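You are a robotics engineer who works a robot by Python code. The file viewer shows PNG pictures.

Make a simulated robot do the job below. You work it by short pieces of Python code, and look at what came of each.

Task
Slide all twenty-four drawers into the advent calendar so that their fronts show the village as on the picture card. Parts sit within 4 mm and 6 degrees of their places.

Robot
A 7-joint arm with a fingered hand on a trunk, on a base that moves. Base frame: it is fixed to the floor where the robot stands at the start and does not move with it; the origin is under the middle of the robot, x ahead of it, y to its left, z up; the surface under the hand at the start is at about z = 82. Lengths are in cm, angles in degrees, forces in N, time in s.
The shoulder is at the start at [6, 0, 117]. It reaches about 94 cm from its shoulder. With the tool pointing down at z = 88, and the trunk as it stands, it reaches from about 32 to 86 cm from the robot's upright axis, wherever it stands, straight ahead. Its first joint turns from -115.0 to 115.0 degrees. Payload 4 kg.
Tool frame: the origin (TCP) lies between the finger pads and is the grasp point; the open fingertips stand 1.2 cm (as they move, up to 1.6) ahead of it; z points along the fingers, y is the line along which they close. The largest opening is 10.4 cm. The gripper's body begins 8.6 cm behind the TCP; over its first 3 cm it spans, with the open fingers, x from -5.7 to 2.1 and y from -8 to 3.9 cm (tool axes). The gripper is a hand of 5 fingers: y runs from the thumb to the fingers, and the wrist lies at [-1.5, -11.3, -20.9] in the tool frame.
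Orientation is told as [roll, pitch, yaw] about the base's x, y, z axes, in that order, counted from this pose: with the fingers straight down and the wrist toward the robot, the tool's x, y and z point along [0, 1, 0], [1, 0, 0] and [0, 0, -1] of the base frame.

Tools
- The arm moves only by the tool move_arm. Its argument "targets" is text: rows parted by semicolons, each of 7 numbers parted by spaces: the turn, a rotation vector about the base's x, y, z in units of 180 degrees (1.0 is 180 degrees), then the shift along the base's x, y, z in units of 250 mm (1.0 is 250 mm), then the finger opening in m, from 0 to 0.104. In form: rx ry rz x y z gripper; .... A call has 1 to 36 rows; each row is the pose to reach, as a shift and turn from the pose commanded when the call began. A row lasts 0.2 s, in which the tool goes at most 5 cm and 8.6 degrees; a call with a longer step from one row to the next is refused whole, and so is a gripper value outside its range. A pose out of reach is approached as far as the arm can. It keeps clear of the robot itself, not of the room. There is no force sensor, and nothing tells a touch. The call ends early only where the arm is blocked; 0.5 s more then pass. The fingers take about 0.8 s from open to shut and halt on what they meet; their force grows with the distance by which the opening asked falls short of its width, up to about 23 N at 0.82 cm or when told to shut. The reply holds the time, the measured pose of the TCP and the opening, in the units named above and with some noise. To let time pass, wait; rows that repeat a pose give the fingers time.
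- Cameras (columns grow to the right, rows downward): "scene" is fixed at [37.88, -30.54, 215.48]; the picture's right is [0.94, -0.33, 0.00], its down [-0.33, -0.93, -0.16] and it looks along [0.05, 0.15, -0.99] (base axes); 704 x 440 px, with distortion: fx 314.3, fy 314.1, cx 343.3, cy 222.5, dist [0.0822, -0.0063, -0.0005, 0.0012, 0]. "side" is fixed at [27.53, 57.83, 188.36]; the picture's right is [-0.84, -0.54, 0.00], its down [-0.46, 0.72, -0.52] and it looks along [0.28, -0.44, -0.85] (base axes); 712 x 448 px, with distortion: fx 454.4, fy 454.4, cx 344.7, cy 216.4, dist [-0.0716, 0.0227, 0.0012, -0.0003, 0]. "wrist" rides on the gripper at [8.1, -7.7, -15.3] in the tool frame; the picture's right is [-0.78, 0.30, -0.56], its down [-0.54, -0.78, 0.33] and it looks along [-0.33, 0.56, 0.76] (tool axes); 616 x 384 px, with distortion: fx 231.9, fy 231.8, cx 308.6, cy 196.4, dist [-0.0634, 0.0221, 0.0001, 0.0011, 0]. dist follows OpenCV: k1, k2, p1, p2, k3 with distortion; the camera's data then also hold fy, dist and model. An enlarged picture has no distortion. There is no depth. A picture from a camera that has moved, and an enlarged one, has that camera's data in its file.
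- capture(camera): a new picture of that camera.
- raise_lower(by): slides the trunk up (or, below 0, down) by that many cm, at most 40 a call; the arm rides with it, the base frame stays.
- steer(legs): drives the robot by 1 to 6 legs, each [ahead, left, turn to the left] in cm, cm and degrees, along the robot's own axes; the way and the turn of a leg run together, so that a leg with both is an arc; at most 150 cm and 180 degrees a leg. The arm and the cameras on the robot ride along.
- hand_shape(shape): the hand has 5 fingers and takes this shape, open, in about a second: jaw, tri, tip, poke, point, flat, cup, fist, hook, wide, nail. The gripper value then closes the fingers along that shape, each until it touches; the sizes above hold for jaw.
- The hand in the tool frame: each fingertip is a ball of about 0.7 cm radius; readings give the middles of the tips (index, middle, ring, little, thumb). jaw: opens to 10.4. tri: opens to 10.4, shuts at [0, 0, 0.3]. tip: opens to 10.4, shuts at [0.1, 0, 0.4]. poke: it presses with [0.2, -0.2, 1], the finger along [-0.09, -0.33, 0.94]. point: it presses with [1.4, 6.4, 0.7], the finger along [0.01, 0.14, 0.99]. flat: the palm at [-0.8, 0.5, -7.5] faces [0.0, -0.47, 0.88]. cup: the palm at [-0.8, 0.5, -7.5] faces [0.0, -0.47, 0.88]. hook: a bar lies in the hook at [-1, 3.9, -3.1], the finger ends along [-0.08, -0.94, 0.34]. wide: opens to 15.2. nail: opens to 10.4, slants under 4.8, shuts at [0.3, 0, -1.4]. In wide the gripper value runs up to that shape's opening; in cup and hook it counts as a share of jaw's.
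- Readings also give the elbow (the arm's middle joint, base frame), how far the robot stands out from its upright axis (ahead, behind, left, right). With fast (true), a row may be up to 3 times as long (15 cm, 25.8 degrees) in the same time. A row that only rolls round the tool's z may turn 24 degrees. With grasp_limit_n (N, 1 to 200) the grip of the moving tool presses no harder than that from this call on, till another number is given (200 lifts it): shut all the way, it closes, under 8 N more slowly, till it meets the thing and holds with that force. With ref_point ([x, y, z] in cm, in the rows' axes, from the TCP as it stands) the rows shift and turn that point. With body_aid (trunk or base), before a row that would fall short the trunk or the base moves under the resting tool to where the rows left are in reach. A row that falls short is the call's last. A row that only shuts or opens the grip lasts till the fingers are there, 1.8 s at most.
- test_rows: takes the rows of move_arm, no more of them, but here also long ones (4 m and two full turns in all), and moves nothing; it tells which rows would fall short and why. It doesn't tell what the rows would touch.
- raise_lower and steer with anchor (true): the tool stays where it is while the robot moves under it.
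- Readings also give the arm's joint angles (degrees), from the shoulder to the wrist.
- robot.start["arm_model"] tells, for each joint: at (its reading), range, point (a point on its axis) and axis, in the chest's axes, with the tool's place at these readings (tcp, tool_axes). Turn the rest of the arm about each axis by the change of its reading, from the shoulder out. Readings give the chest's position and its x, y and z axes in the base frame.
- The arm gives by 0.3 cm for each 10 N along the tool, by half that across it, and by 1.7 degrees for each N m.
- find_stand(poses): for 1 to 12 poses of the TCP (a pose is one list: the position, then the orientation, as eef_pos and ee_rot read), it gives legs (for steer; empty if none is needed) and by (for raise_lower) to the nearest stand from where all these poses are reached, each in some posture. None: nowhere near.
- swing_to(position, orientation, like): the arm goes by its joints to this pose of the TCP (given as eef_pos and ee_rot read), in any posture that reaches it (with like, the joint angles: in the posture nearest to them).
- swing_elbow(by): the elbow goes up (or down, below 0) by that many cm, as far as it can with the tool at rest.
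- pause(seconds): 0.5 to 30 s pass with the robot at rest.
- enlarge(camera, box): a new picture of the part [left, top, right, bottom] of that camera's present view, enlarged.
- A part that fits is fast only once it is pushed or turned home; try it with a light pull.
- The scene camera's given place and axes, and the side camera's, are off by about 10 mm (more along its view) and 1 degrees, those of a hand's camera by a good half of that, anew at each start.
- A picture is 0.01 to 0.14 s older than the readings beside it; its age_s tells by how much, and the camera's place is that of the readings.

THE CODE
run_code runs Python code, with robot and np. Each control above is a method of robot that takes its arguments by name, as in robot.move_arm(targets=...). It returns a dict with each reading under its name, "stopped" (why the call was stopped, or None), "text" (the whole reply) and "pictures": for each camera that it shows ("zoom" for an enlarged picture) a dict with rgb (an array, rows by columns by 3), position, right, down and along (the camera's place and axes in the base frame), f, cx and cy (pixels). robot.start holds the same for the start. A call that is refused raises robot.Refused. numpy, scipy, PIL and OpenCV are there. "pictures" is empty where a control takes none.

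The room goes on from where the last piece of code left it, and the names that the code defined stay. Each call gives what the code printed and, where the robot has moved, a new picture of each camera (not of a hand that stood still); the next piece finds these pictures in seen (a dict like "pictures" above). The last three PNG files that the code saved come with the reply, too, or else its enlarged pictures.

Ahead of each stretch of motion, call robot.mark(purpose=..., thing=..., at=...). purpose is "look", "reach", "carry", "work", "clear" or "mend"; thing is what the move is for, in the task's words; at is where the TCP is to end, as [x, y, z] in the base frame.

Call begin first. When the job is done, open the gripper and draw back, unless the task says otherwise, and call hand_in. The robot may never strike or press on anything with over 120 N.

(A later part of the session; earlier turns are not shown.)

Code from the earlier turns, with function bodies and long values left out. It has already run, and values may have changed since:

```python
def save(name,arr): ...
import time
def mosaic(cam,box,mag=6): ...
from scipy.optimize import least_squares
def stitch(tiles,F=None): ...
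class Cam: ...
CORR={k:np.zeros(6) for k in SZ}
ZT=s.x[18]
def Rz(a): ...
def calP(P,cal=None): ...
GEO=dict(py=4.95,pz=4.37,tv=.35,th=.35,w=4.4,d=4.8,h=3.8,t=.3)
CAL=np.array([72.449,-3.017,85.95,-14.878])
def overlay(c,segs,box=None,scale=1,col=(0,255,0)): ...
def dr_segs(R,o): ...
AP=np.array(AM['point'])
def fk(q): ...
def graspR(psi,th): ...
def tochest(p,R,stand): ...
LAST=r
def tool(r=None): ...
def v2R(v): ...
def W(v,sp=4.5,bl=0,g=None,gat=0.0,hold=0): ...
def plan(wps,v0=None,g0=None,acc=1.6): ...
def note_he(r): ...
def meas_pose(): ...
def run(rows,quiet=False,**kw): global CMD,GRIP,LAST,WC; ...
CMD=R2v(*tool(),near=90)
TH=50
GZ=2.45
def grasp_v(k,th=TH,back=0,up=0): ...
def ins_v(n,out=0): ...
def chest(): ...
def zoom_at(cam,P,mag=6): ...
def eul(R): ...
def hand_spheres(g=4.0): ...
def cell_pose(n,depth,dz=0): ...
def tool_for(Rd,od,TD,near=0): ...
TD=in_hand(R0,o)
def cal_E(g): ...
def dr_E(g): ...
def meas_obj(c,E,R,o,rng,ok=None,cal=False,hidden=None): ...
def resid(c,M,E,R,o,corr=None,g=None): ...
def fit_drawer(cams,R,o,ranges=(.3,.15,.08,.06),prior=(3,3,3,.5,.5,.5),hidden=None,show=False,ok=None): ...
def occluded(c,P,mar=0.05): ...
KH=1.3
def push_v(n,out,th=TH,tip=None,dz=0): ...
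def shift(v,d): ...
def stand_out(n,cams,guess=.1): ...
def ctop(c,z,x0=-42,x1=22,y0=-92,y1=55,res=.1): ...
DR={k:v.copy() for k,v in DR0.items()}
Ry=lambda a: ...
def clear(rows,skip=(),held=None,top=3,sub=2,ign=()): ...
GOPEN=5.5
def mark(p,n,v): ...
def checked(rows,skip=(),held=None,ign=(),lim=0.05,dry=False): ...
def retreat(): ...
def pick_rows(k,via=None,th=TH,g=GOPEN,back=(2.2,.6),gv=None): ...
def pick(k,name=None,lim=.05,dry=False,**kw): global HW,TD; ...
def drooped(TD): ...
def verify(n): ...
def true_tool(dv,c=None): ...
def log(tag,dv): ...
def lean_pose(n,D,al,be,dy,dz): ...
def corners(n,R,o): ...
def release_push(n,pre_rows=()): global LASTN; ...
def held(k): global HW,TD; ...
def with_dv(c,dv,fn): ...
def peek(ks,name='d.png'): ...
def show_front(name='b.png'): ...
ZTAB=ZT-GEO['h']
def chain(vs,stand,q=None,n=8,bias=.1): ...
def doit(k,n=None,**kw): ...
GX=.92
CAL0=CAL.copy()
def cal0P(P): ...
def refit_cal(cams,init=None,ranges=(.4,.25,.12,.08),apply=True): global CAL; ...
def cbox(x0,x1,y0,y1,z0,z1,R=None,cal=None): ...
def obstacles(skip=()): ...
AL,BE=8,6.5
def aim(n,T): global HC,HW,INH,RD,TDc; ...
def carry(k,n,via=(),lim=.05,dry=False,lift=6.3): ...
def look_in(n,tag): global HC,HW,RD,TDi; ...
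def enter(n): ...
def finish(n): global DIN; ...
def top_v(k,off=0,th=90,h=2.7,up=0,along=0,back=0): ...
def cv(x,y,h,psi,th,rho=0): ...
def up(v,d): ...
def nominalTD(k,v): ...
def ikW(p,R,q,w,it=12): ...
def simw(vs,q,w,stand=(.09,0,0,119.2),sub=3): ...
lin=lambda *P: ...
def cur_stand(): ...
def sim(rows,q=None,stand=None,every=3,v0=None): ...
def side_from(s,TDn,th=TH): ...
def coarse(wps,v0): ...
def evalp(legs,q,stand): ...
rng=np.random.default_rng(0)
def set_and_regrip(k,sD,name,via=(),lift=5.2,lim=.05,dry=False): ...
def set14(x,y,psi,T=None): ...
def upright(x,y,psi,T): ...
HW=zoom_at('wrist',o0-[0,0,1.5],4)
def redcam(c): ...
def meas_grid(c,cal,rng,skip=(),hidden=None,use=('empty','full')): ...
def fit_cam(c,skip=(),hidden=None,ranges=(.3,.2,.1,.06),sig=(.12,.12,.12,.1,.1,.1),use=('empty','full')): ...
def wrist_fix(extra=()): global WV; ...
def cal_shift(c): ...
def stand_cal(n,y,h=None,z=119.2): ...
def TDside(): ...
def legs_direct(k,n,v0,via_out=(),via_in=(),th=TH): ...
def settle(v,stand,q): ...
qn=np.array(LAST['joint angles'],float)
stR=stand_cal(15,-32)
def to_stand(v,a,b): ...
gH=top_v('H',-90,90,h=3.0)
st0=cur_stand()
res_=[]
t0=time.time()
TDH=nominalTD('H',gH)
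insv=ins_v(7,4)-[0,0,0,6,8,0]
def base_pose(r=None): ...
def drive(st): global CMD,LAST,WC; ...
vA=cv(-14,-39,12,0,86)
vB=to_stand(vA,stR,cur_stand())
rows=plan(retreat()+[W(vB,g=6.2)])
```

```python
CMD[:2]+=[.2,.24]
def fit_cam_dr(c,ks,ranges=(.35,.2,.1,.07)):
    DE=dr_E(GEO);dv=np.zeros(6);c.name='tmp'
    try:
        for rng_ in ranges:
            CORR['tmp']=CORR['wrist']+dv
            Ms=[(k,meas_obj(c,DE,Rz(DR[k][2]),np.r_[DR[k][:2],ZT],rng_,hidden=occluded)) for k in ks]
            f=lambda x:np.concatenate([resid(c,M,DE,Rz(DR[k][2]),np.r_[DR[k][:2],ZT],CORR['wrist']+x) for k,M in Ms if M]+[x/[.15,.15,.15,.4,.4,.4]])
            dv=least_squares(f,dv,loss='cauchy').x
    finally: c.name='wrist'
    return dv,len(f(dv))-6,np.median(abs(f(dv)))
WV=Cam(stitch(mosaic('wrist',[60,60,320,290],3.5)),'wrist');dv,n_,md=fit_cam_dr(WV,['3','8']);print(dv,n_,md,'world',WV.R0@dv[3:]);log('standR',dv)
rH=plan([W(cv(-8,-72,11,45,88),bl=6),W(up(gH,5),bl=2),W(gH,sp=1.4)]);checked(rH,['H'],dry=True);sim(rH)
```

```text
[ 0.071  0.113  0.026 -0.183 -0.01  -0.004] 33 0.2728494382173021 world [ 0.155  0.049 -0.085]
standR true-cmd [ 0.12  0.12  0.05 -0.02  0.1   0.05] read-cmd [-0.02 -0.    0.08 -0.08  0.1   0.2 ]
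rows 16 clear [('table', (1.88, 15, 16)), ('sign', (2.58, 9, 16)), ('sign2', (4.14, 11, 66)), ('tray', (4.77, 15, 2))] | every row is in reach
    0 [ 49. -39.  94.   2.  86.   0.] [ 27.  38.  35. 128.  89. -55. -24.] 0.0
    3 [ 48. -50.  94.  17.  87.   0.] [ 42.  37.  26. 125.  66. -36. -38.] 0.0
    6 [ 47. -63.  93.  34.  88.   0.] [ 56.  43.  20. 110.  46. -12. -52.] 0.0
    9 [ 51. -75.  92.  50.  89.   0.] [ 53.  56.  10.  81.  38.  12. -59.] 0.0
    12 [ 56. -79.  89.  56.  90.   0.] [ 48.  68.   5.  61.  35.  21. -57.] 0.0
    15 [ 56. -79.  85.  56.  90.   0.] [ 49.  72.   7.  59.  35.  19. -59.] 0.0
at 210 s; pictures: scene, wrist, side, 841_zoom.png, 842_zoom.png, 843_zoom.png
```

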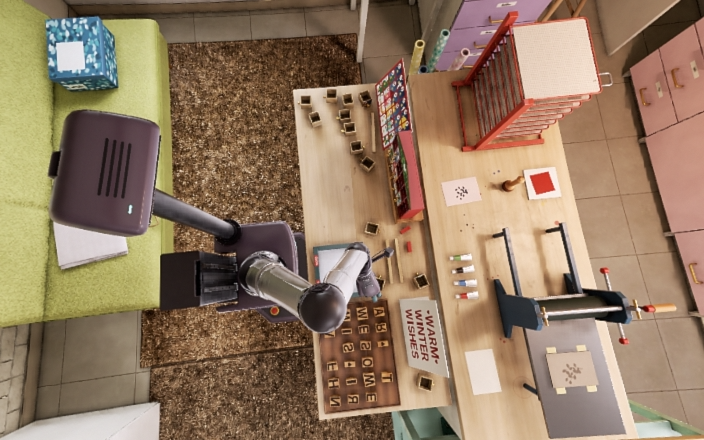

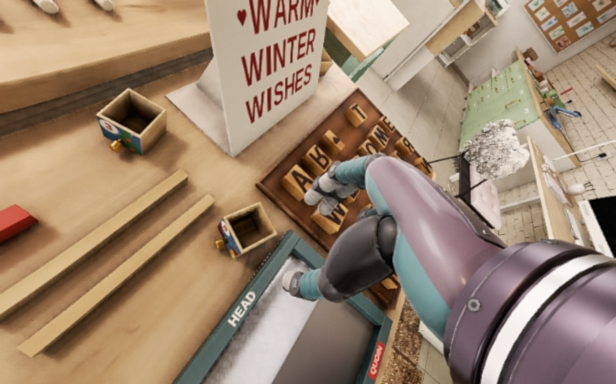

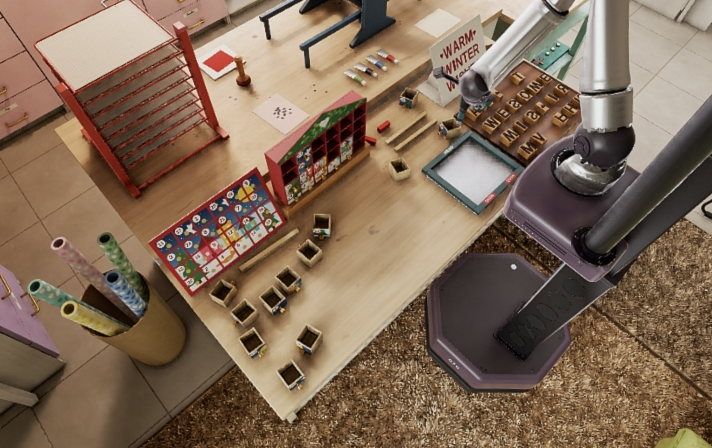

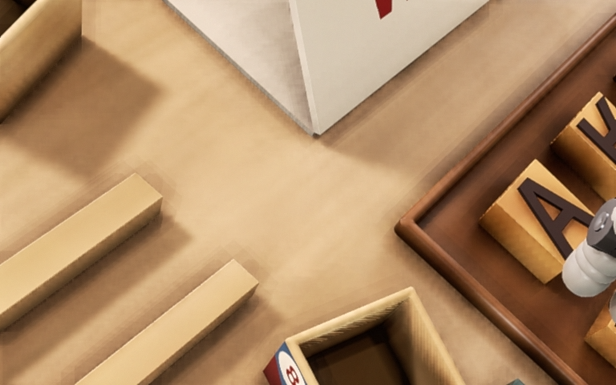

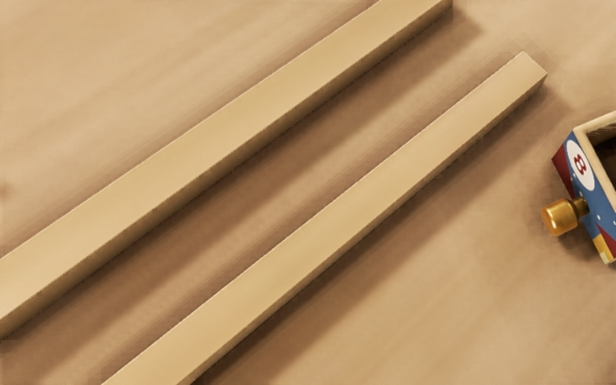

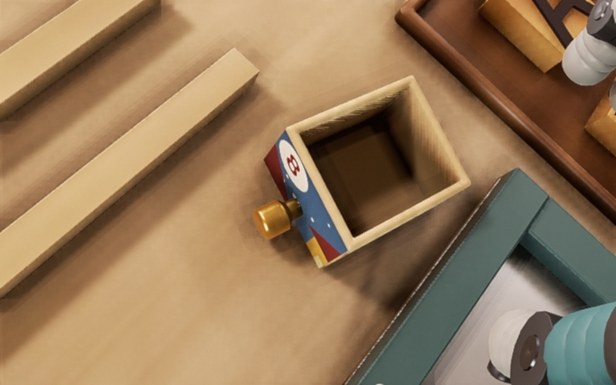

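```python
def refit_dr(k,cams=None,th=None):
    R0,o0=Rz(DR[k][2]),np.r_[DR[k][:2],ZT];cams=cams or [(zoom_at('wrist',o0-[0,0,1.5],4),None)]
    R,o,info=fit_drawer(cams,R0,o0,ranges=(.4,.2,.1,.06),prior=(.3,.3,3,.5,.5,.1));print('refit',k,eul(R0.T@R).round(1),((o-o0)@R0).round(2),info)
    save('c.png',overlay(cams[0][0],dr_segs(R,o)));DR[k]=np.r_[o[:2],DR[k][2]+eul(R0.T@R)[2]]
run(plan([W(cv(-8,-72,11,45,88),bl=6),W(up(gH,4))]))
refit_dr('H');gH=top_v('H',-90,90,h=3.0)
run(plan([W(gH,sp=1.4)])+[(gH,0.)],grasp_limit_n=10)
def held(k,lo=3.5,hi=4.3):
    global TD,HW
    R0,o0=Rz(DR[k][2]),np.r_[DR[k][:2],ZT];HW=zoom_at('wrist',o0-[0,0,1.5],4.2)
    R,o,info=fit_drawer([(HW,None)],R0,o0)
    p,Rt=true_tool(np.zeros(6),HW);TD=(Rt.T@R,Rt.T@(o-p))
    print('held',eul(R0.T@R).round(1),((o-o0)@R0).round(2),'TD',TD[1].round(2),info,LAST['fingertips'][:2],LAST['fingertips'][4])
    save('a.png',overlay(HW,dr_segs(R,o)))
    if not lo<LAST['gripper_width']<hi: raise RuntimeError('odd grip')
held('H',4,4.7)
```

```text
t 213.6 rows 13 pose [ 55.65 -79.52  88.86  55.9   89.9    0.1 ] err [-0.05 -0.06 -0.05 -0.   -0.1   0.1 ] grip 6.35 q [ 47  67   3  62  39  22 -60]
refit H [-0.3  1.2  0.5] [-0.11  0.17 -0.13] wrist:20/0.45 sd [0.19 0.19 0.2  0.01 0.02 0.05]
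t 216.1 rows 5 pose [ 55.77 -79.42  84.7   56.5   89.8    0.1 ] err [ 0.08  0.24 -0.21  0.14 -0.2   0.1 ] grip 4.23 q [ 48  72   5  59  39  20 -62]
held [0.2 2.2 1.4] [ 0.02 -0.2   0.19] TD [-0.01  0.09 -1.2 ] wrist:8/0.42 sd [1.13 1.98 0.91 0.14 0.3  0.41] [[0.92, 2.62, 0.36], [-0.87, 2.61, 0.42]] [-0.04, -3.39, 0.3]
at 216 s; pictures: scene, wrist, side, c.png, a.png
```

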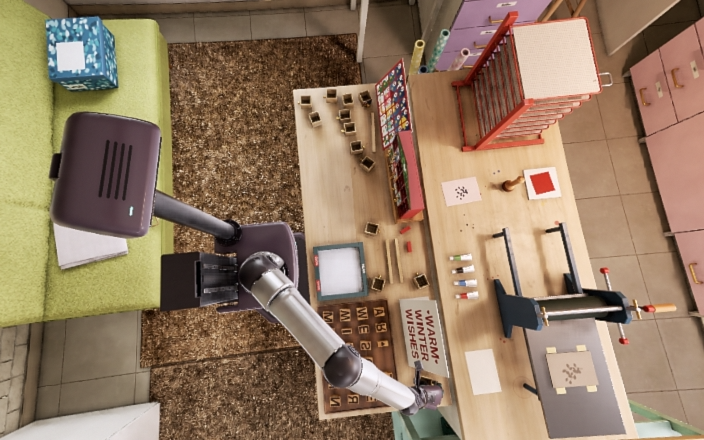

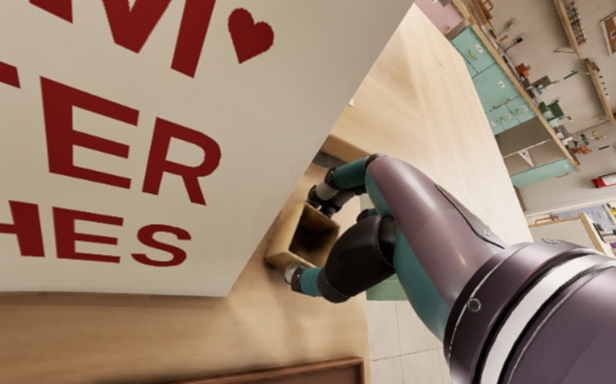

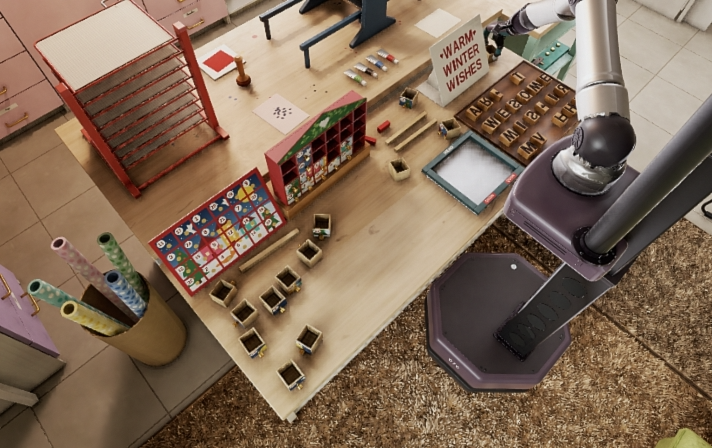

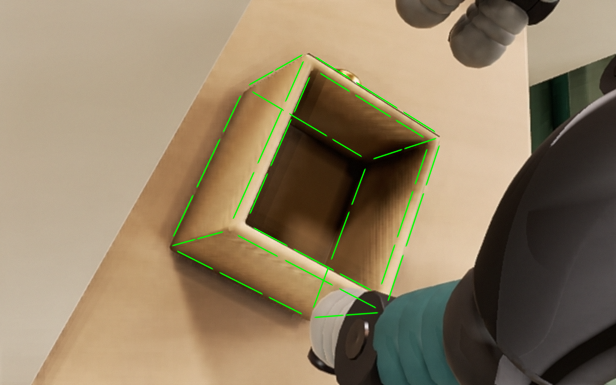

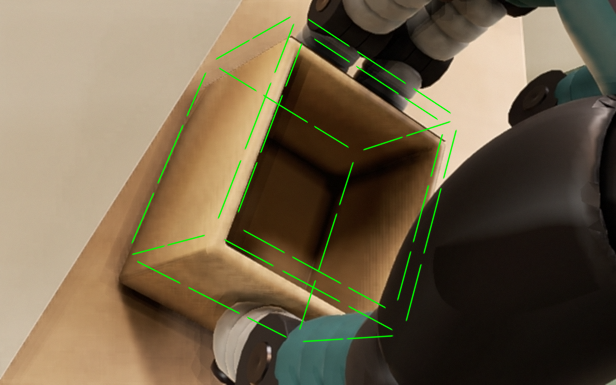

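```python
def held(k,lo=3.5,hi=4.3):
    global TD,HW
    R0,o0=Rz(DR[k][2]),np.r_[DR[k][:2],ZT];HW=zoom_at('wrist',o0-[0,0,1.5],4.2)
    p,Rt=true_tool(np.zeros(6),HW);ft=np.array(LAST['fingertips']);mid=((ft[0,1]+ft[1,1])/2+ft[4,1])/2+.06
    oc=o0-[0,0,1.3];o1=o0+Rt[:,1]*(mid-(oc-p)@Rt[:,1]);best=None
    for oi in(o1,o0,o1+Rt[:,0]*.25,o1-Rt[:,0]*.25):
        R,o,info=fit_drawer([(HW,None)],R0,oi);nw=int(info.split(':')[1].split('/')[0]);md=float(info.split('/')[1].split()[0])
        if best is None or nw/(1+md)>best[0]+.3: best=(nw/(1+md),R,o,info)
        if best[0]>12.5: break
    _,R,o,info=best;TD=(Rt.T@R,Rt.T@(o-p))
    print('held',eul(R0.T@R).round(1),((o-o0)@R0).round(2),'TD',TD[1].round(2),info,LAST['fingertips'][:2],LAST['fingertips'][4])
    save('a.png',overlay(HW,dr_segs(R,o)))
    if not lo<LAST['gripper_width']<hi or best[0]<8: raise RuntimeError('odd grip')
held('H',4,4.7)
def upright(x,y,psi,T,near):
    od=cal0P([x,y,0]);od[2]=ZT+.02;return tool_for(Rz(psi),od,T,near=near)
for x,y,psi in((-17,-5,0),(-20,-6,3),(-20,-6,20)):
    sH=upright(x,y,psi,TD,psi-90)
    rb=plan([W(up(CMD,5),sp=2.6,bl=2),W(cv(-12,-72,9,45,90),bl=6),W(up(sH,4.5),bl=3),W(sH,sp=1.1)]);checked(rb,['H'],TD,dry=True);q=sim(rb,every=0)
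    d,g=side_from(sH,TD);DR['tmp']=d
    rc=plan([W(up(sH,4),sp=2.6,bl=2),W(grasp_v('tmp',back=1.5,up=5.5),bl=3,g=GOPEN),W(grasp_v('tmp',back=.6,up=3),sp=2.8,bl=1.2),W(g,sp=1.3)],sH,6.2);print(clear(rc,['H'],top=4));DR.pop('tmp');sim(rc,q,every=0)
```

```text
held [-0.2 -1.   0.1] [ 0.39 -0.12  0.01] TD [-0.09 -0.29 -1.01] wrist:12/0.17 sd [0.2  0.2  0.24 0.01 0.02 0.04] [[0.92, 2.62, 0.36], [-0.87, 2.61, 0.42]] [-0.04, -3.39, 0.3]
rows 28 clear [('E', (1.06, 19, 'held')), ('8', (1.56, 13, 'held')), ('table', (1.71, 27, 0)), ('sign', (2.03, 2, 'held'))] | every row is in reach
    end [ -7.  80.  52.  75. 144. -82.  46.] max err 0.0 max step 12.0 margin [ 43.  65.  93.  29.  18.  27. 103.]
[('tmp', (0.02, 0, 0)), ('table', (0.85, 18, 29)), ('tmpkn', (1.16, 0, 29)), ('gable', (2.85, 0, 114))]
    end [-37.  72.  35. 106.  86. -84.  46.] max err 0.0 max step 6.0 margin [ 75.  76.  93.  42.  18.  20. 126.]
rows 27 clear [('table', (1.71, 26, 0)), ('8', (1.73, 12, 'held')), ('sign', (2.03, 1, 'held')), ('E', (2.36, 18, 'held'))] | every row is in reach
    end [ -5.  79.  53.  82. 142. -79.  47.] max err 0.0 max step 12.0 margin [ 43.  65.  91.  27.  20.  28. 103.]
[('tmp', (0.02, 0, 0)), ('table', (0.85, 18, 29)), ('tmpkn', (1.16, 0, 29)), ('gable', (6.09, 0, 114))]
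    end [-38.  73.  35. 111.  84. -86.  50.] max err 0.0 max step 6.0 margin [ 74.  77.  92.  36.  20.  22. 122.]
rows 25 clear [('8', (1.7, 12, 'held')), ('table', (1.71, 24, 0)), ('sign', (2.03, 1, 'held')), ('E', (2.29, 16, 'held'))] | every row is in reach
    end [ -9.  80.  55.  81. 135. -86.  38.] max err 0.0 max step 12.0 margin [ 42.  66.  90.  25.  28.  25. 103.]
[('tmp', (0.02, 0, 0)), ('table', (0.85, 18, 29)), ('tmpkn', (1.16, 0, 29)), ('cal', (6.23, 0, 115))]
    end [-34.  73.  34. 121.  66. -85.  48.] max err 0.0 max step 7.0 margin [ 78.  76.  90.  26.  28.  22. 124.]
at 216 s; pictures: scene, wrist, side, a.png
```

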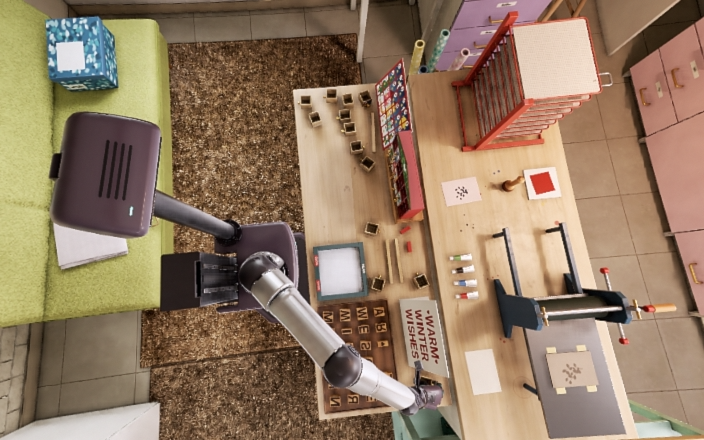

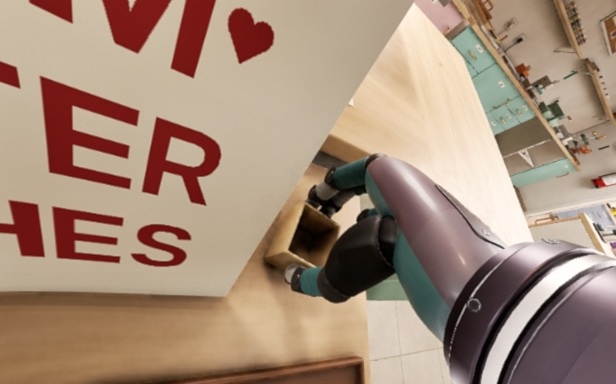

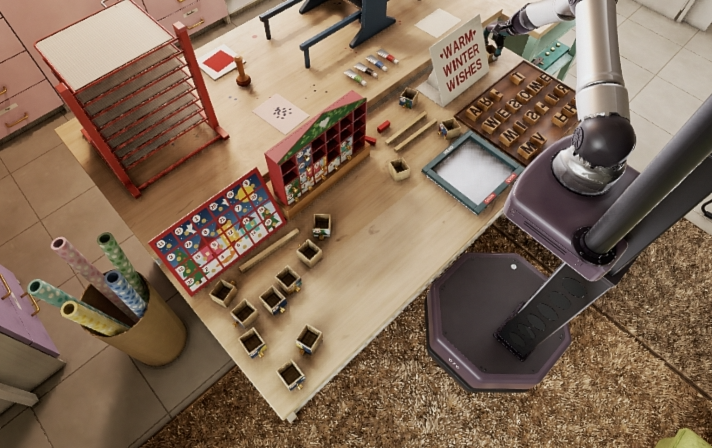

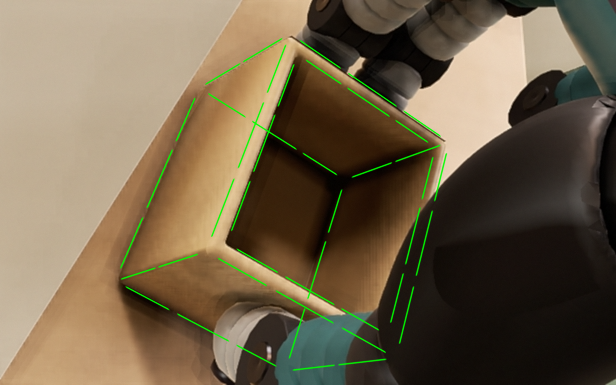

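```python
def put_and_turn(k,s,name,via,gopen=6.8,lift=5.5):
    rb=plan([W(up(CMD,lift),sp=2.6,bl=2)]+list(via)+[W(up(s,5.2),bl=3),W(up(s,2),sp=2.6,bl=1),W(s,sp=1.1)]);checked(rb,[k],TD);sim(rb,every=0)
    robot.mark(purpose='carry',thing=name,at=[float(x) for x in s[:3]]);run(rb+[(s,gopen)])
    DR[k]=side_from(s,TD)[0];refit_dr(k);g=grasp_v(k)
    rc=plan([W(up(s,4),sp=2.6,bl=2),W(grasp_v(k,back=1.5,up=5.5),bl=3,g=GOPEN,gat=.5),W(grasp_v(k,back=.6,up=3),sp=2.8,bl=1.2),W(g,sp=1.3)]);checked(rc);sim(rc,every=0)
    robot.mark(purpose='reach',thing=name,at=[float(x) for x in g[:3]]);run(rc+[(g,0.)],grasp_limit_n=10);held(k);show_front()
put_and_turn('H',upright(-20,-6,3,TD,-87),'drawer from behind the sign',[W(cv(-13,-72,10,45,90),bl=6)])
```

```text
rows 27 clear [('table', (1.71, 26, 0)), ('sign', (2.21, 2, 'held')), ('8', (2.72, 13, 'held')), ('E', (2.84, 19, 'held'))] | every row is in reach
    end [ -6.  78.  52.  82. 143. -79.  47.] max err 0.0 max step 11.0 margin [ 41.  63.  92.  25.  19.  29. 102.]
t 223.8 rows 28 pose [ 51.17  -4.08  84.75 -87.1   90.1   -0.8 ] err [ 0.19  0.21  0.02 -0.17  0.04  0.06] grip 6.8 q [ -6  78  52  83 143 -78  47]
refit H [0.1 0.2 0.4] [0.28 0.2  0.04] wrist:15/0.33 sd [0.14 0.16 0.22 0.02 0.01 0.03]
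rows 19 clear [('H', (0.38, 0, 0)), ('table', (0.85, 18, 29)), ('Hkn', (1.39, 0, 29)), ('gable', (6.09, 0, 115))] | every row is in reach
    end [-39.  72.  34. 111.  84. -84.  50.] max err 0.0 max step 6.0 margin [ 73.  78.  93.  37.  19.  23. 122.]
t 229.1 rows 20 pose [50.02 -4.01 84.15  3.4  50.1   0.4 ] err [-0.05  0.05 -0.21 -0.    0.1   0.4 ] grip 4.01 q [-39  72  34 112  84 -84  51]
held [ 0.6  0.4 -0. ] [-0.04 -0.01  0.04] TD [ 2.2   0.04 -0.2 ] wrist:18/0.23 sd [0.16 0.17 0.15 0.01 0.01 0.02] [[0.87, 2.64, 0.49], [-0.82, 2.65, 0.43]] [0.04, -2.7, 0.35]
at 229 s; pictures: scene, wrist, side, c.png, a.png, b.png
```

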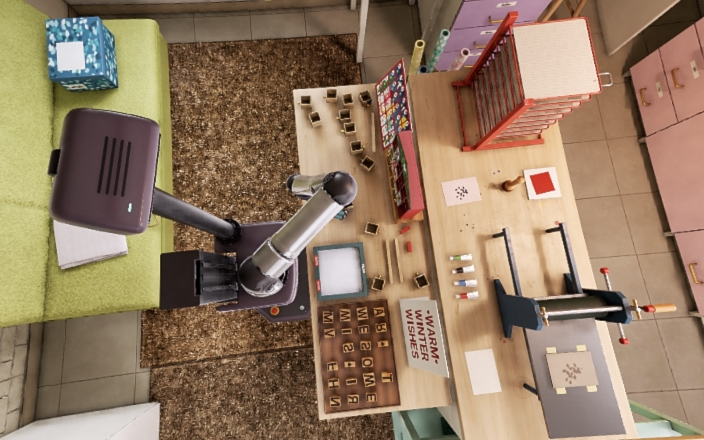

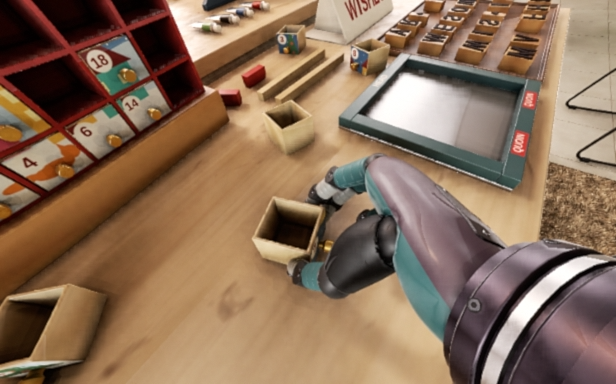

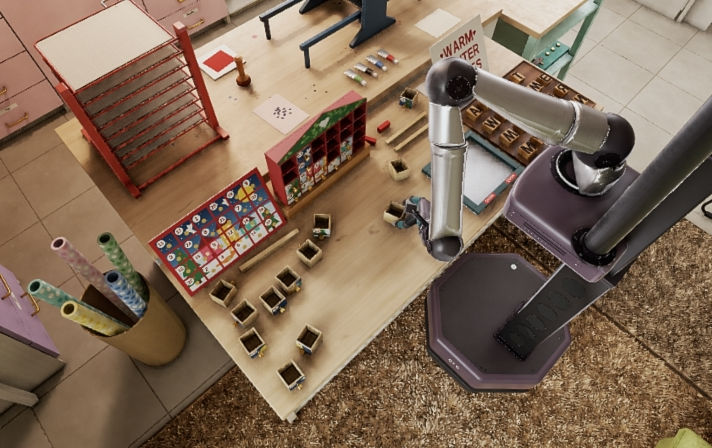

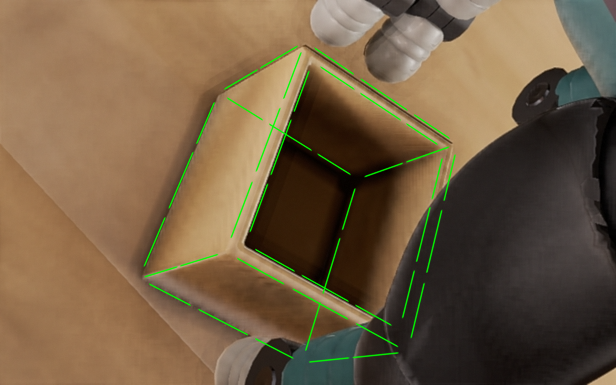

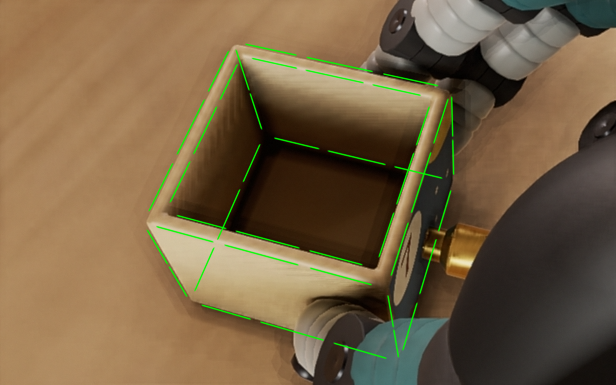

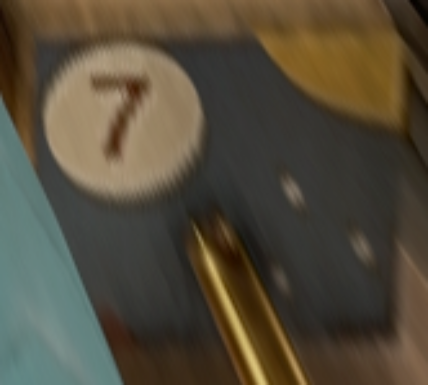

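```python
_oc={}
def occluders():
    key=(LAST['t'],tuple(LAST['eef_pos']))
    if key not in _oc:
        C,r=hand_spheres(max(LAST['gripper_width'],0));p,R=tool();C=C@R.T+p
        wr=p+R@[-1.5,-11.3,-20.9];el=np.array(LAST['elbow']);c_,Rc=chest();sh=c_+Rc@AP[1]
        A=np.r_[np.linspace(wr,el,12),np.linspace(el,sh,10)];_oc.clear();_oc[key]=(np.r_[C,A],np.r_[r,np.linspace(4.3,5.8,12),[6.]*10])
    return _oc[key]
def occluded(c,P,mar=0.05):
    C,r=occluders();pc=c.pose()[1]
    keep=np.linalg.norm(C-pc,axis=1)>r+3.5;C=C[keep];r=r[keep]
    d=pc-P;L=np.linalg.norm(d);d=d/L;t=(C-P)@d;dist=np.linalg.norm(C-P-t[:,None]*d,axis=1)
    return bool(((t>.5)&(t<L)&(dist<r+mar)).any())
def cal_shift(c):
    CE=cal_E(GEO);best=(np.zeros(3),0)
    for c in(c,None):
        if c is None: c=zoom_at('side',calP([0,0,9]),4)
        M=meas_grid(c,CAL,.15,hidden=occluded)
        if M and len(M['ek'])>best[1]:
            s=least_squares(lambda x:np.r_[resid(c,M,CE,Rz(CAL[3]+x[2]),calP([x[0],x[1],0])),x/.5],np.zeros(3),loss='cauchy');best=(s.x,len(M['ek']))
        if best[1]>=25: break
    return best
carry('H',7);enter(7);finish(7)
```

```text
rows 10 clear [('cal', (0.61, 9, 'held')), ('table', (1.96, 0, 28)), ('k18', (2.75, 9, 'held')), ('gable', (4.8, 9, 'held'))] | every row is in reach
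t 231.6 rows 10 pose [ 66.43  -9.44  97.96 -18.6   41.5   -0.3 ] err [-0.02 -0.22  0.11  0.15  0.02  0.03] grip 3.96 q [-27  60  35  92  95 -91  31]
cam [ 0.12  0.16 -0.04  0.02 -0.05 -0.02] n 25 med 0.40 sd [0.1  0.12 0.06 0.04 0.04 0.03]
7 pre true-cmd [ 0.02 -0.14 -0.03  0.18  0.1  -0.13] read-cmd [ 0.03 -0.22  0.11  0.15  0.02  0.03]
wrist [-1.1  -0.19  0.18 -0.21 -8.61 -6.77] wrist:18/0.19 sd [0.17 0.16 0.15 0.01 0.01 0.02] slip [-0.1 -0.7 -0.5] [-0.04  0.06  0.02]
both  [-1.09 -0.2   0.15 -0.2  -8.65 -6.75] wrist:18/0.26 scene:10/0.77 sd [0.17 0.17 0.15 0.01 0.01 0.01] lead corner [-0.55  0.3   0.2 ]
7 in true-cmd [-0.03 -0.04  0.    0.04 -0.22 -0.05] read-cmd [-0.04 -0.13 -0.03  0.06 -0.23 -0.  ]
in [ 0.79  0.03 -0.08 -0.08 -2.12 -1.55] wrist:10/0.21 scene:11/0.42 sd [0.31 0.2  0.22 0.01 0.01 0.02] slip [-0.2 -0.3 -0.4] [-0.04 -0.05  0.  ] [[0.92, 0.01, -0.05], [0.8, 0.07, -0.04], [0.78, 0.0, 0.12], [0.66, 0.08, 0.11]] calendar [-0.   -0.    0.03]
DIN 1.98
t 237.8 rows 10 pose [ 69.21  -6.5   96.91 -12.3   50.     0.1 ] err [-0.12  0.18 -0.08 -0.03  0.    0.1 ] grip 5.46 q [-26  61  37  86  96 -87  17]
stands out 7 [('wrist', 0.03, 5), ('scene', -0.07, 5), ('side', -0.07, 4)] calendar [-0. -0.  0.]
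at 238 s; pictures: scene, wrist, side, a.png, b.png, c.png
```

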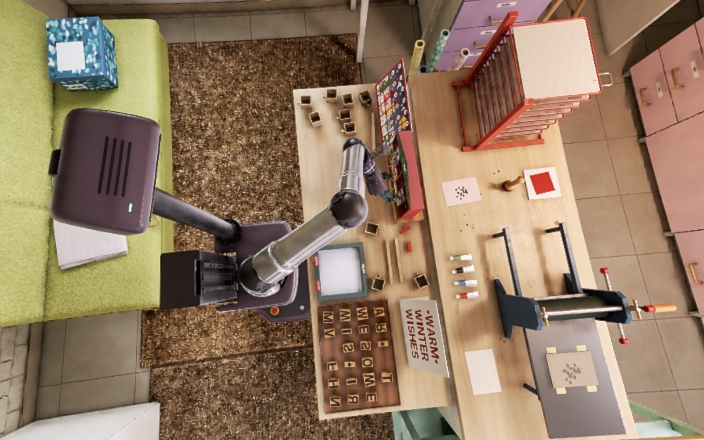

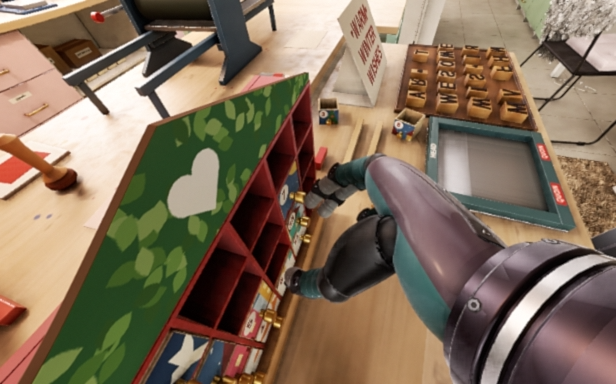

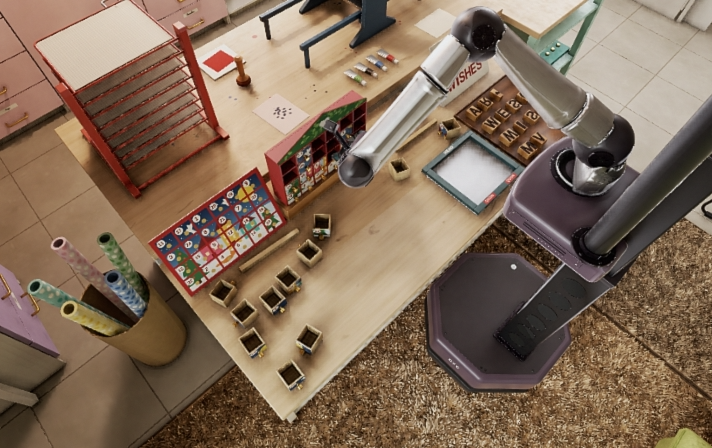

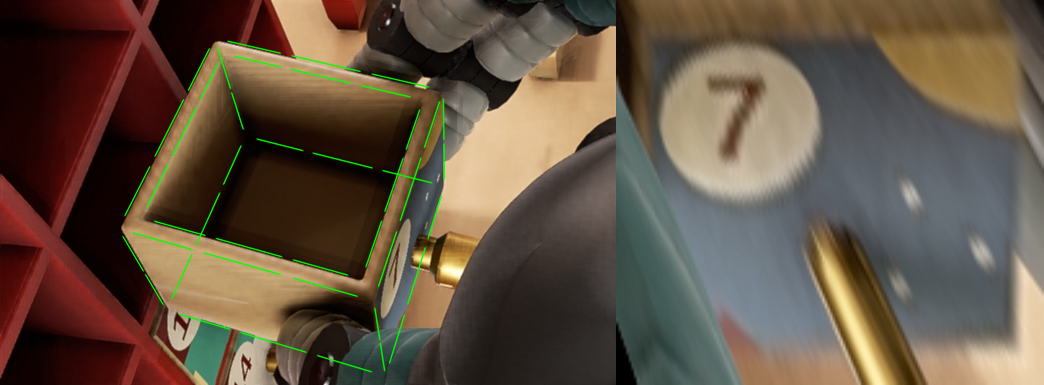

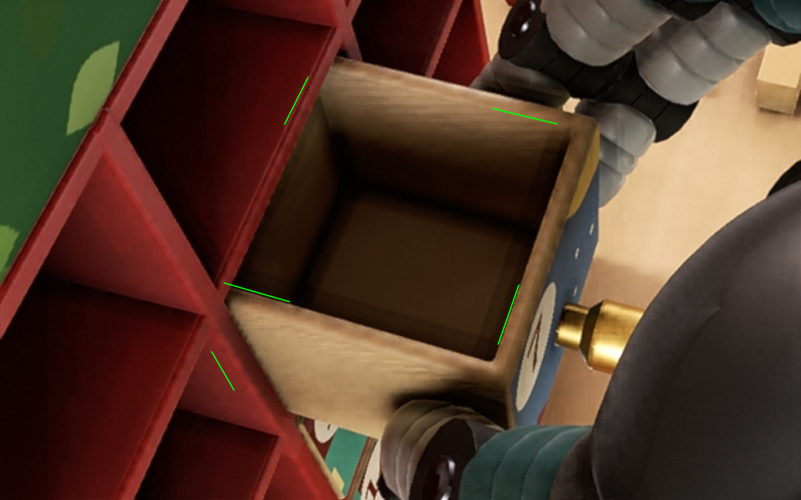

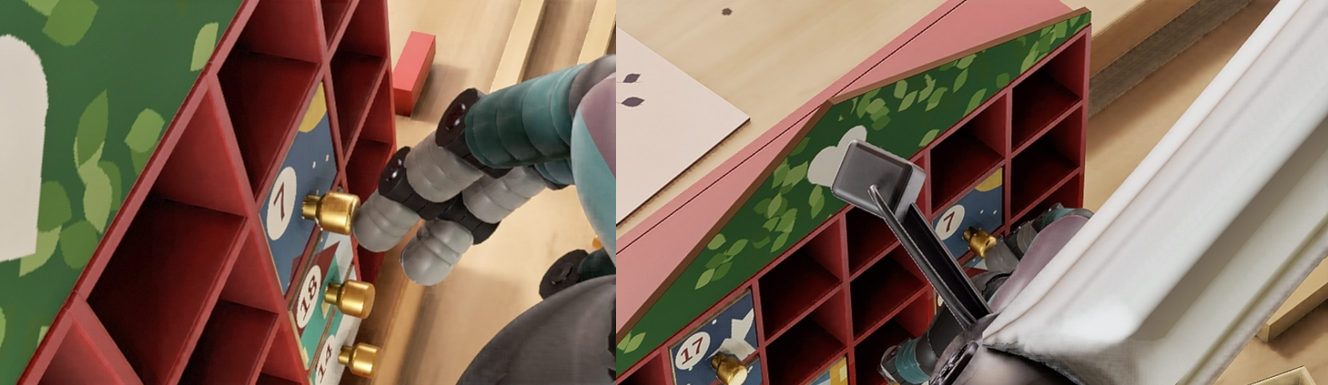

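```python
qn=np.array(LAST['joint angles'],float);st=cur_stand()
for k,n in(('E',16),('8',8),('3',3)):
    r=evalp(legs_direct(k,n,CMD),qn,st);print('  ',k,np.round(r[:4],1),r[4])
res_=[];t0=time.time()
while time.time()-t0<60:
    p=dict(x=rng.uniform(-26,-12),y=rng.uniform(-24,-6),h=rng.uniform(9,15),ps=rng.uniform(60,120),th=rng.uniform(35,55))
    v=[W(cv(p['x'],p['y'],p['h'],p['ps'],p['th']),bl=12)]
    r=evalp(legs_direct('E',16,CMD,v,v),qn,st)
    if r[1]<.3 and r[2]>8 and r[4][-1][5]<0: res_.append((r,p))
res_.sort(key=lambda t:t[0][0]);print(len(res_))
for r,p in res_[:6]: print(np.round(r[:4]),{k:round(v) for k,v in p.items()},[x.astype(int).tolist() for x in r[4]])
```

```text
E [679.8   0.   20.7  25. ] [array([ 43., 108.,  80.,  78., -52.,  67., -34.]), array([-17.,  66.,  41.,  96.,  85., -93.,  35.]), array([-17.,  67.,  43.,  91.,  85., -89.,  22.])]
   8 [238.3   0.   10.6   6.8] [array([ 11.,  80.,  26.,  64., 145., -96.,  58.]), array([-39.,  67.,  34.,  70.,  99., -97.,  23.]), array([-38.,  70.,  36.,  63.,  99., -94.,   9.])]
   3 [270.    0.   10.1   7.2] [array([  -2.,   91.,   25.,   35.,  119., -102.,   21.]), array([ -52.,   79.,   32.,   41.,  100., -103.,   11.]), array([ -53.,   83.,   34.,   29.,   99., -100.,   -5.])]
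158
[542.   0.  12.  13.] {'x': -20, 'y': -9, 'h': 10, 'ps': 82, 'th': 35} [[-1, 71, -3, 78, -125, -69, 84], [-12, 71, 48, 96, 80, -99, 35], [-12, 71, 50, 91, 80, -94, 21]]
[545.   0.  10.  15.] {'x': -16, 'y': -9, 'h': 9, 'ps': 98, 'th': 36} [[5, 71, 6, 78, -133, -65, 88], [-10, 74, 53, 96, 76, -103, 34], [-10, 74, 54, 91, 76, -98, 20]]
[547.   0.  14.  14.] {'x': -15, 'y': -17, 'h': 9, 'ps': 66, 'th': 39} [[0, 71, -2, 78, -126, -68, 85], [-14, 69, 46, 96, 81, -97, 35], [-14, 70, 48, 91, 82, -92, 21]]
[549.   0.  12.  13.] {'x': -19, 'y': -11, 'h': 10, 'ps': 80, 'th': 38} [[0, 71, -1, 78, -126, -68, 85], [-12, 71, 49, 96, 80, -99, 35], [-12, 72, 50, 91, 80, -94, 21]]
[549.   0.  13.  14.] {'x': -15, 'y': -17, 'h': 9, 'ps': 86, 'th': 36} [[1, 71, 0, 78, -128, -67, 85], [-12, 72, 50, 96, 79, -100, 34], [-12, 72, 51, 91, 79, -95, 21]]
[553.   0.  14.  16.] {'x': -13, 'y': -10, 'h': 11, 'ps': 73, 'th': 37} [[6, 71, 8, 78, -135, -64, 89], [-12, 71, 48, 96, 80, -99, 35], [-12, 71, 50, 91, 80, -94, 21]]
at 238 s; pictures: none, as the robot has not moved
```

```python
def arm_clear(rows,q=None,stand=None,top=2):
    "forearm and upper arm against the furniture"
    q=np.array(LAST['joint angles'],float) if q is None else q;stand=stand or cur_stand();O={k:v for k,v in obstacles().items() if k in('cal','gable','gable2','card','sign','sign2','table')};best={}
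    vs=[r[0] for r in rows];Q,E=simw([vs[0]]+vs,q,[1]*7,stand)
    for i,qq in enumerate(Q):
        ps=fk(qq)[2]@Rz(stand[2]).T+[stand[0],stand[1],stand[3]];C=np.r_[np.linspace(ps[5],ps[3],10),np.linspace(ps[3],ps[1],8)];r=np.r_[np.linspace(4.5,6,10),[6.]*8]
        for k,(c,Rb,h) in O.items():
            d=(np.linalg.norm(np.maximum(abs((C-c)@Rb)-h,0),axis=1)-r).min()
            if k not in best or d<best[k][0]: best[k]=(round(float(d),1),i)
    return sorted(best.items(),key=lambda t:t[1][0])[:top]
for vv in([],[W(cv(-17,-30,11,-55,50),bl=10)],[W(cv(-14,-32,11,-60,50),bl=10)]):
    rows=pick('8',dry=True,via=retreat()+vv,back=(1.2,.4),g=5.3);print(arm_clear(rows));sim(rows,every=0)
print(clear([(grasp_v('8',up=.15),5.3)],['8']),clear([(grasp_v('8',55),5.3)],['8']))
c=zoom_at('side',np.r_[DR['8'][:2],ZTAB]);Pf=[cal0P([-14.7,y,0]) for y in(-30,-44.8)]
save('a.png',overlay(c,[[np.r_[Pf[0][:2],ZTAB+h],np.r_[Pf[1][:2],ZTAB+h]] for h in(0,1.7)]+[[np.r_[cal0P([x,-44.8,0])[:2],ZTAB+1.7] for x in(-14.7,-25)]],scale=1.5))
```

```text
rows 20 clear [('gable', (-3.21, 11, 113)), ('gable2', (-1.86, 10, 114)), ('cal', (-1.46, 11, 111)), ('frame', (0.26, 19, 31))] | every row is in reach
[('gable', (-3.2, 12)), ('gable2', (-2.1, 11))]
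    end [ 11.  80.  26.  64. 145. -96.  58.] max err 0.0 max step 4.0 margin [ 85.  75. 109.  62.  17.  14. 114.]
rows 21 clear [('frame', (0.26, 20, 31)), ('table', (0.85, 20, 29)), ('sticks', (0.9, 20, 0)), ('gable', (1.27, 12, 114))] | every row is in reach
[('gable', (1.0, 13)), ('cal', (1.7, 13))]
    end [ 10.  79.  25.  64. 146. -96.  57.] max err 0.0 max step 6.0 margin [ 85.  74. 109.  41.  16.  15. 114.]
rows 20 clear [('frame', (0.26, 19, 31)), ('table', (0.85, 19, 29)), ('sticks', (0.9, 19, 0)), ('gable', (1.13, 11, 114))] | every row is in reach
[('gable', (0.9, 12)), ('cal', (1.6, 12))]
    end [ 10.  79.  25.  64. 146. -96.  57.] max err 0.0 max step 6.0 margin [ 85.  75. 109.  46.  16.  15. 114.]
[('frame', (0.36, 0, 31)), ('sticks', (0.99, 0, 0)), ('table', (1.0, 0, 29))] [('frame', (0.32, 0, 31)), ('sticks', (0.88, 0, 0)), ('table', (0.89, 0, 29))]
at 238 s; pictures: scene, wrist, side, a.png
```

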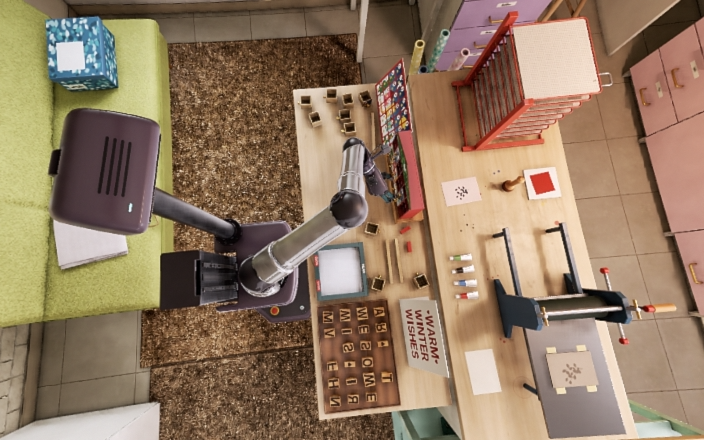

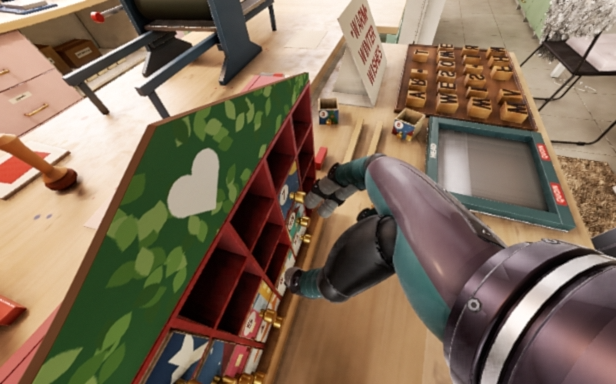

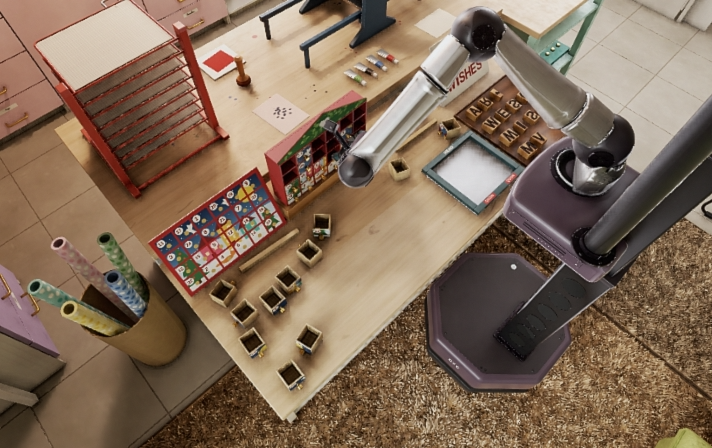

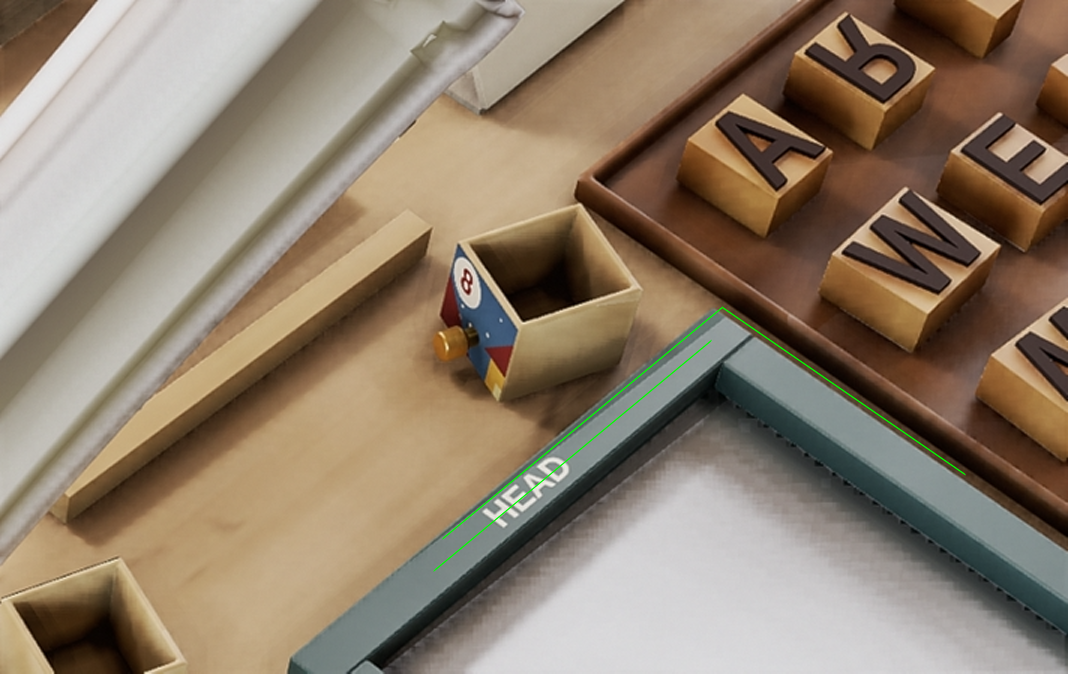

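```python
v8=[W(cv(-15,-39,11,-52,50),bl=9)];g8=grasp_v('8',up=.15)
rows=pick('8',dry=True,via=retreat()+v8,back=(1.2,.4),g=5.3,gv=g8);ac=arm_clear(rows);print(ac);sim(rows,every=0)
assert ac[0][1][0]>2.5
pick('8',via=retreat()+v8,back=(1.2,.4),g=5.3,gv=g8)
rows=carry('8',8,via=v8,dry=True);ac=arm_clear(rows);print(ac);sim(rows,every=0)
assert ac[0][1][0]>2.5
carry('8',8,via=v8);enter(8);finish(8)
```

```text
rows 23 clear [('frame', (0.36, 22, 31)), ('sticks', (0.99, 22, 0)), ('table', (1.0, 22, 29)), ('gable', (3.79, 14, 114))] | every row is in reach
[('gable', (3.5, 15)), ('cal', (4.0, 15))]
    end [ 10.  79.  25.  64. 147. -96.  57.] max err 0.0 max step 6.0 margin [ 85.  70. 109.  34.  15.  15. 115.]
rows 23 clear [('frame', (0.36, 22, 31)), ('sticks', (0.99, 22, 0)), ('table', (1.0, 22, 29)), ('gable', (3.79, 14, 114))] | every row is in reach
t 244.6 rows 25 pose [  52.97  -38.47   84.5  -125.3    50.2    -0.  ] err [-0.18  0.06 -0.01  0.15  0.2  -0.  ] grip 3.9 q [ 10  78  24  66 147 -95  57]
held [ 0.2  0.9 -0.2] [ 0.07 -0.16  0.02] TD [ 2.01 -0.1   0.01] wrist:18/0.26 sd [0.18 0.18 0.19 0.01 0.   0.02] [[0.79, 2.61, 0.34], [-0.91, 2.6, 0.39]] [-0.01, -2.83, 0.38]
rows 24 clear [('cal', (0.61, 23, 'held')), ('frame', (1.58, 0, 'held')), ('sticks', (2.03, 0, 'held')), ('table', (2.23, 0, 28))] | every row is in reach
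[('gable', (4.3, 6)), ('cal', (4.6, 6))]
    end [-39.  68.  34.  71.  98. -97.  24.] max err 0.0 max step 6.0 margin [ 73.  70. 111.  34.  16.  16. 115.]
rows 24 clear [('cal', (0.61, 23, 'held')), ('frame', (1.58, 0, 'held')), ('sticks', (2.03, 0, 'held')), ('table', (2.23, 0, 28))] | every row is in reach
t 249.9 rows 24 pose [ 68.5    0.35  98.08 -18.5   41.2   -0.  ] err [ 0.02  0.1  -0.04 -0.04  0.28  0.2 ] grip 3.81 q [-39  66  34  73  99 -97  25]
cam [-0.06 -0.09 -0.08 -0.01 -0.04 -0.05] n 42 med 0.30 sd [0.08 0.07 0.06 0.03 0.03 0.02]
8 pre true-cmd [-0.04  0.18 -0.08  0.03  0.26  0.2 ] read-cmd [ 0.    0.1  -0.04 -0.04  0.28  0.2 ]
wrist [-1.09  0.07  0.03  0.05 -6.92 -6.5 ] wrist:18/0.32 sd [0.18 0.18 0.17 0.01 0.01 0.02] slip [-0.2  0.8 -0. ] [ 0.08 -0.   -0.01]
both  [-1.07  0.04 -0.02  0.08 -6.97 -6.52] wrist:18/0.48 scene:13/0.80 sd [0.19 0.21 0.18 0.01 0.01 0.01] lead corner [-0.59  0.03  0.03]
8 in true-cmd [-0.18  0.1  -0.1   0.03 -0.01  0.21] read-cmd [-0.13  0.01 -0.12 -0.17  0.01  0.25]
in [ 0.71  0.07 -0.05  0.05 -5.04 -0.39] wrist:11/0.20 scene:12/0.32 sd [0.31 0.32 0.24 0.01 0.01 0.02] slip [ 0.1 -3.3  0.6] [-0.11 -0.05 -0.01] [[0.89, -0.03, -0.0], [0.86, 0.11, -0.01], [0.55, -0.03, 0.08], [0.52, 0.11, 0.09]] calendar [ 0.   -0.   -0.01]
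DIN 2.07
t 256.6 rows 10 pose [ 71.25   3.28  96.94 -12.3   50.1   -0.  ] err [-0.17  0.36 -0.05 -0.03  0.1  -0.  ] grip 5.58 q [-38  69  36  65  99 -93  10]
stands out 8 [('wrist', 0.04, 5), ('scene', 0.14, 5), ('side', 0.05, 5)] calendar [ 0.  0. -0.]
at 257 s; pictures: scene, wrist, side, a.png, b.png, c.png
```

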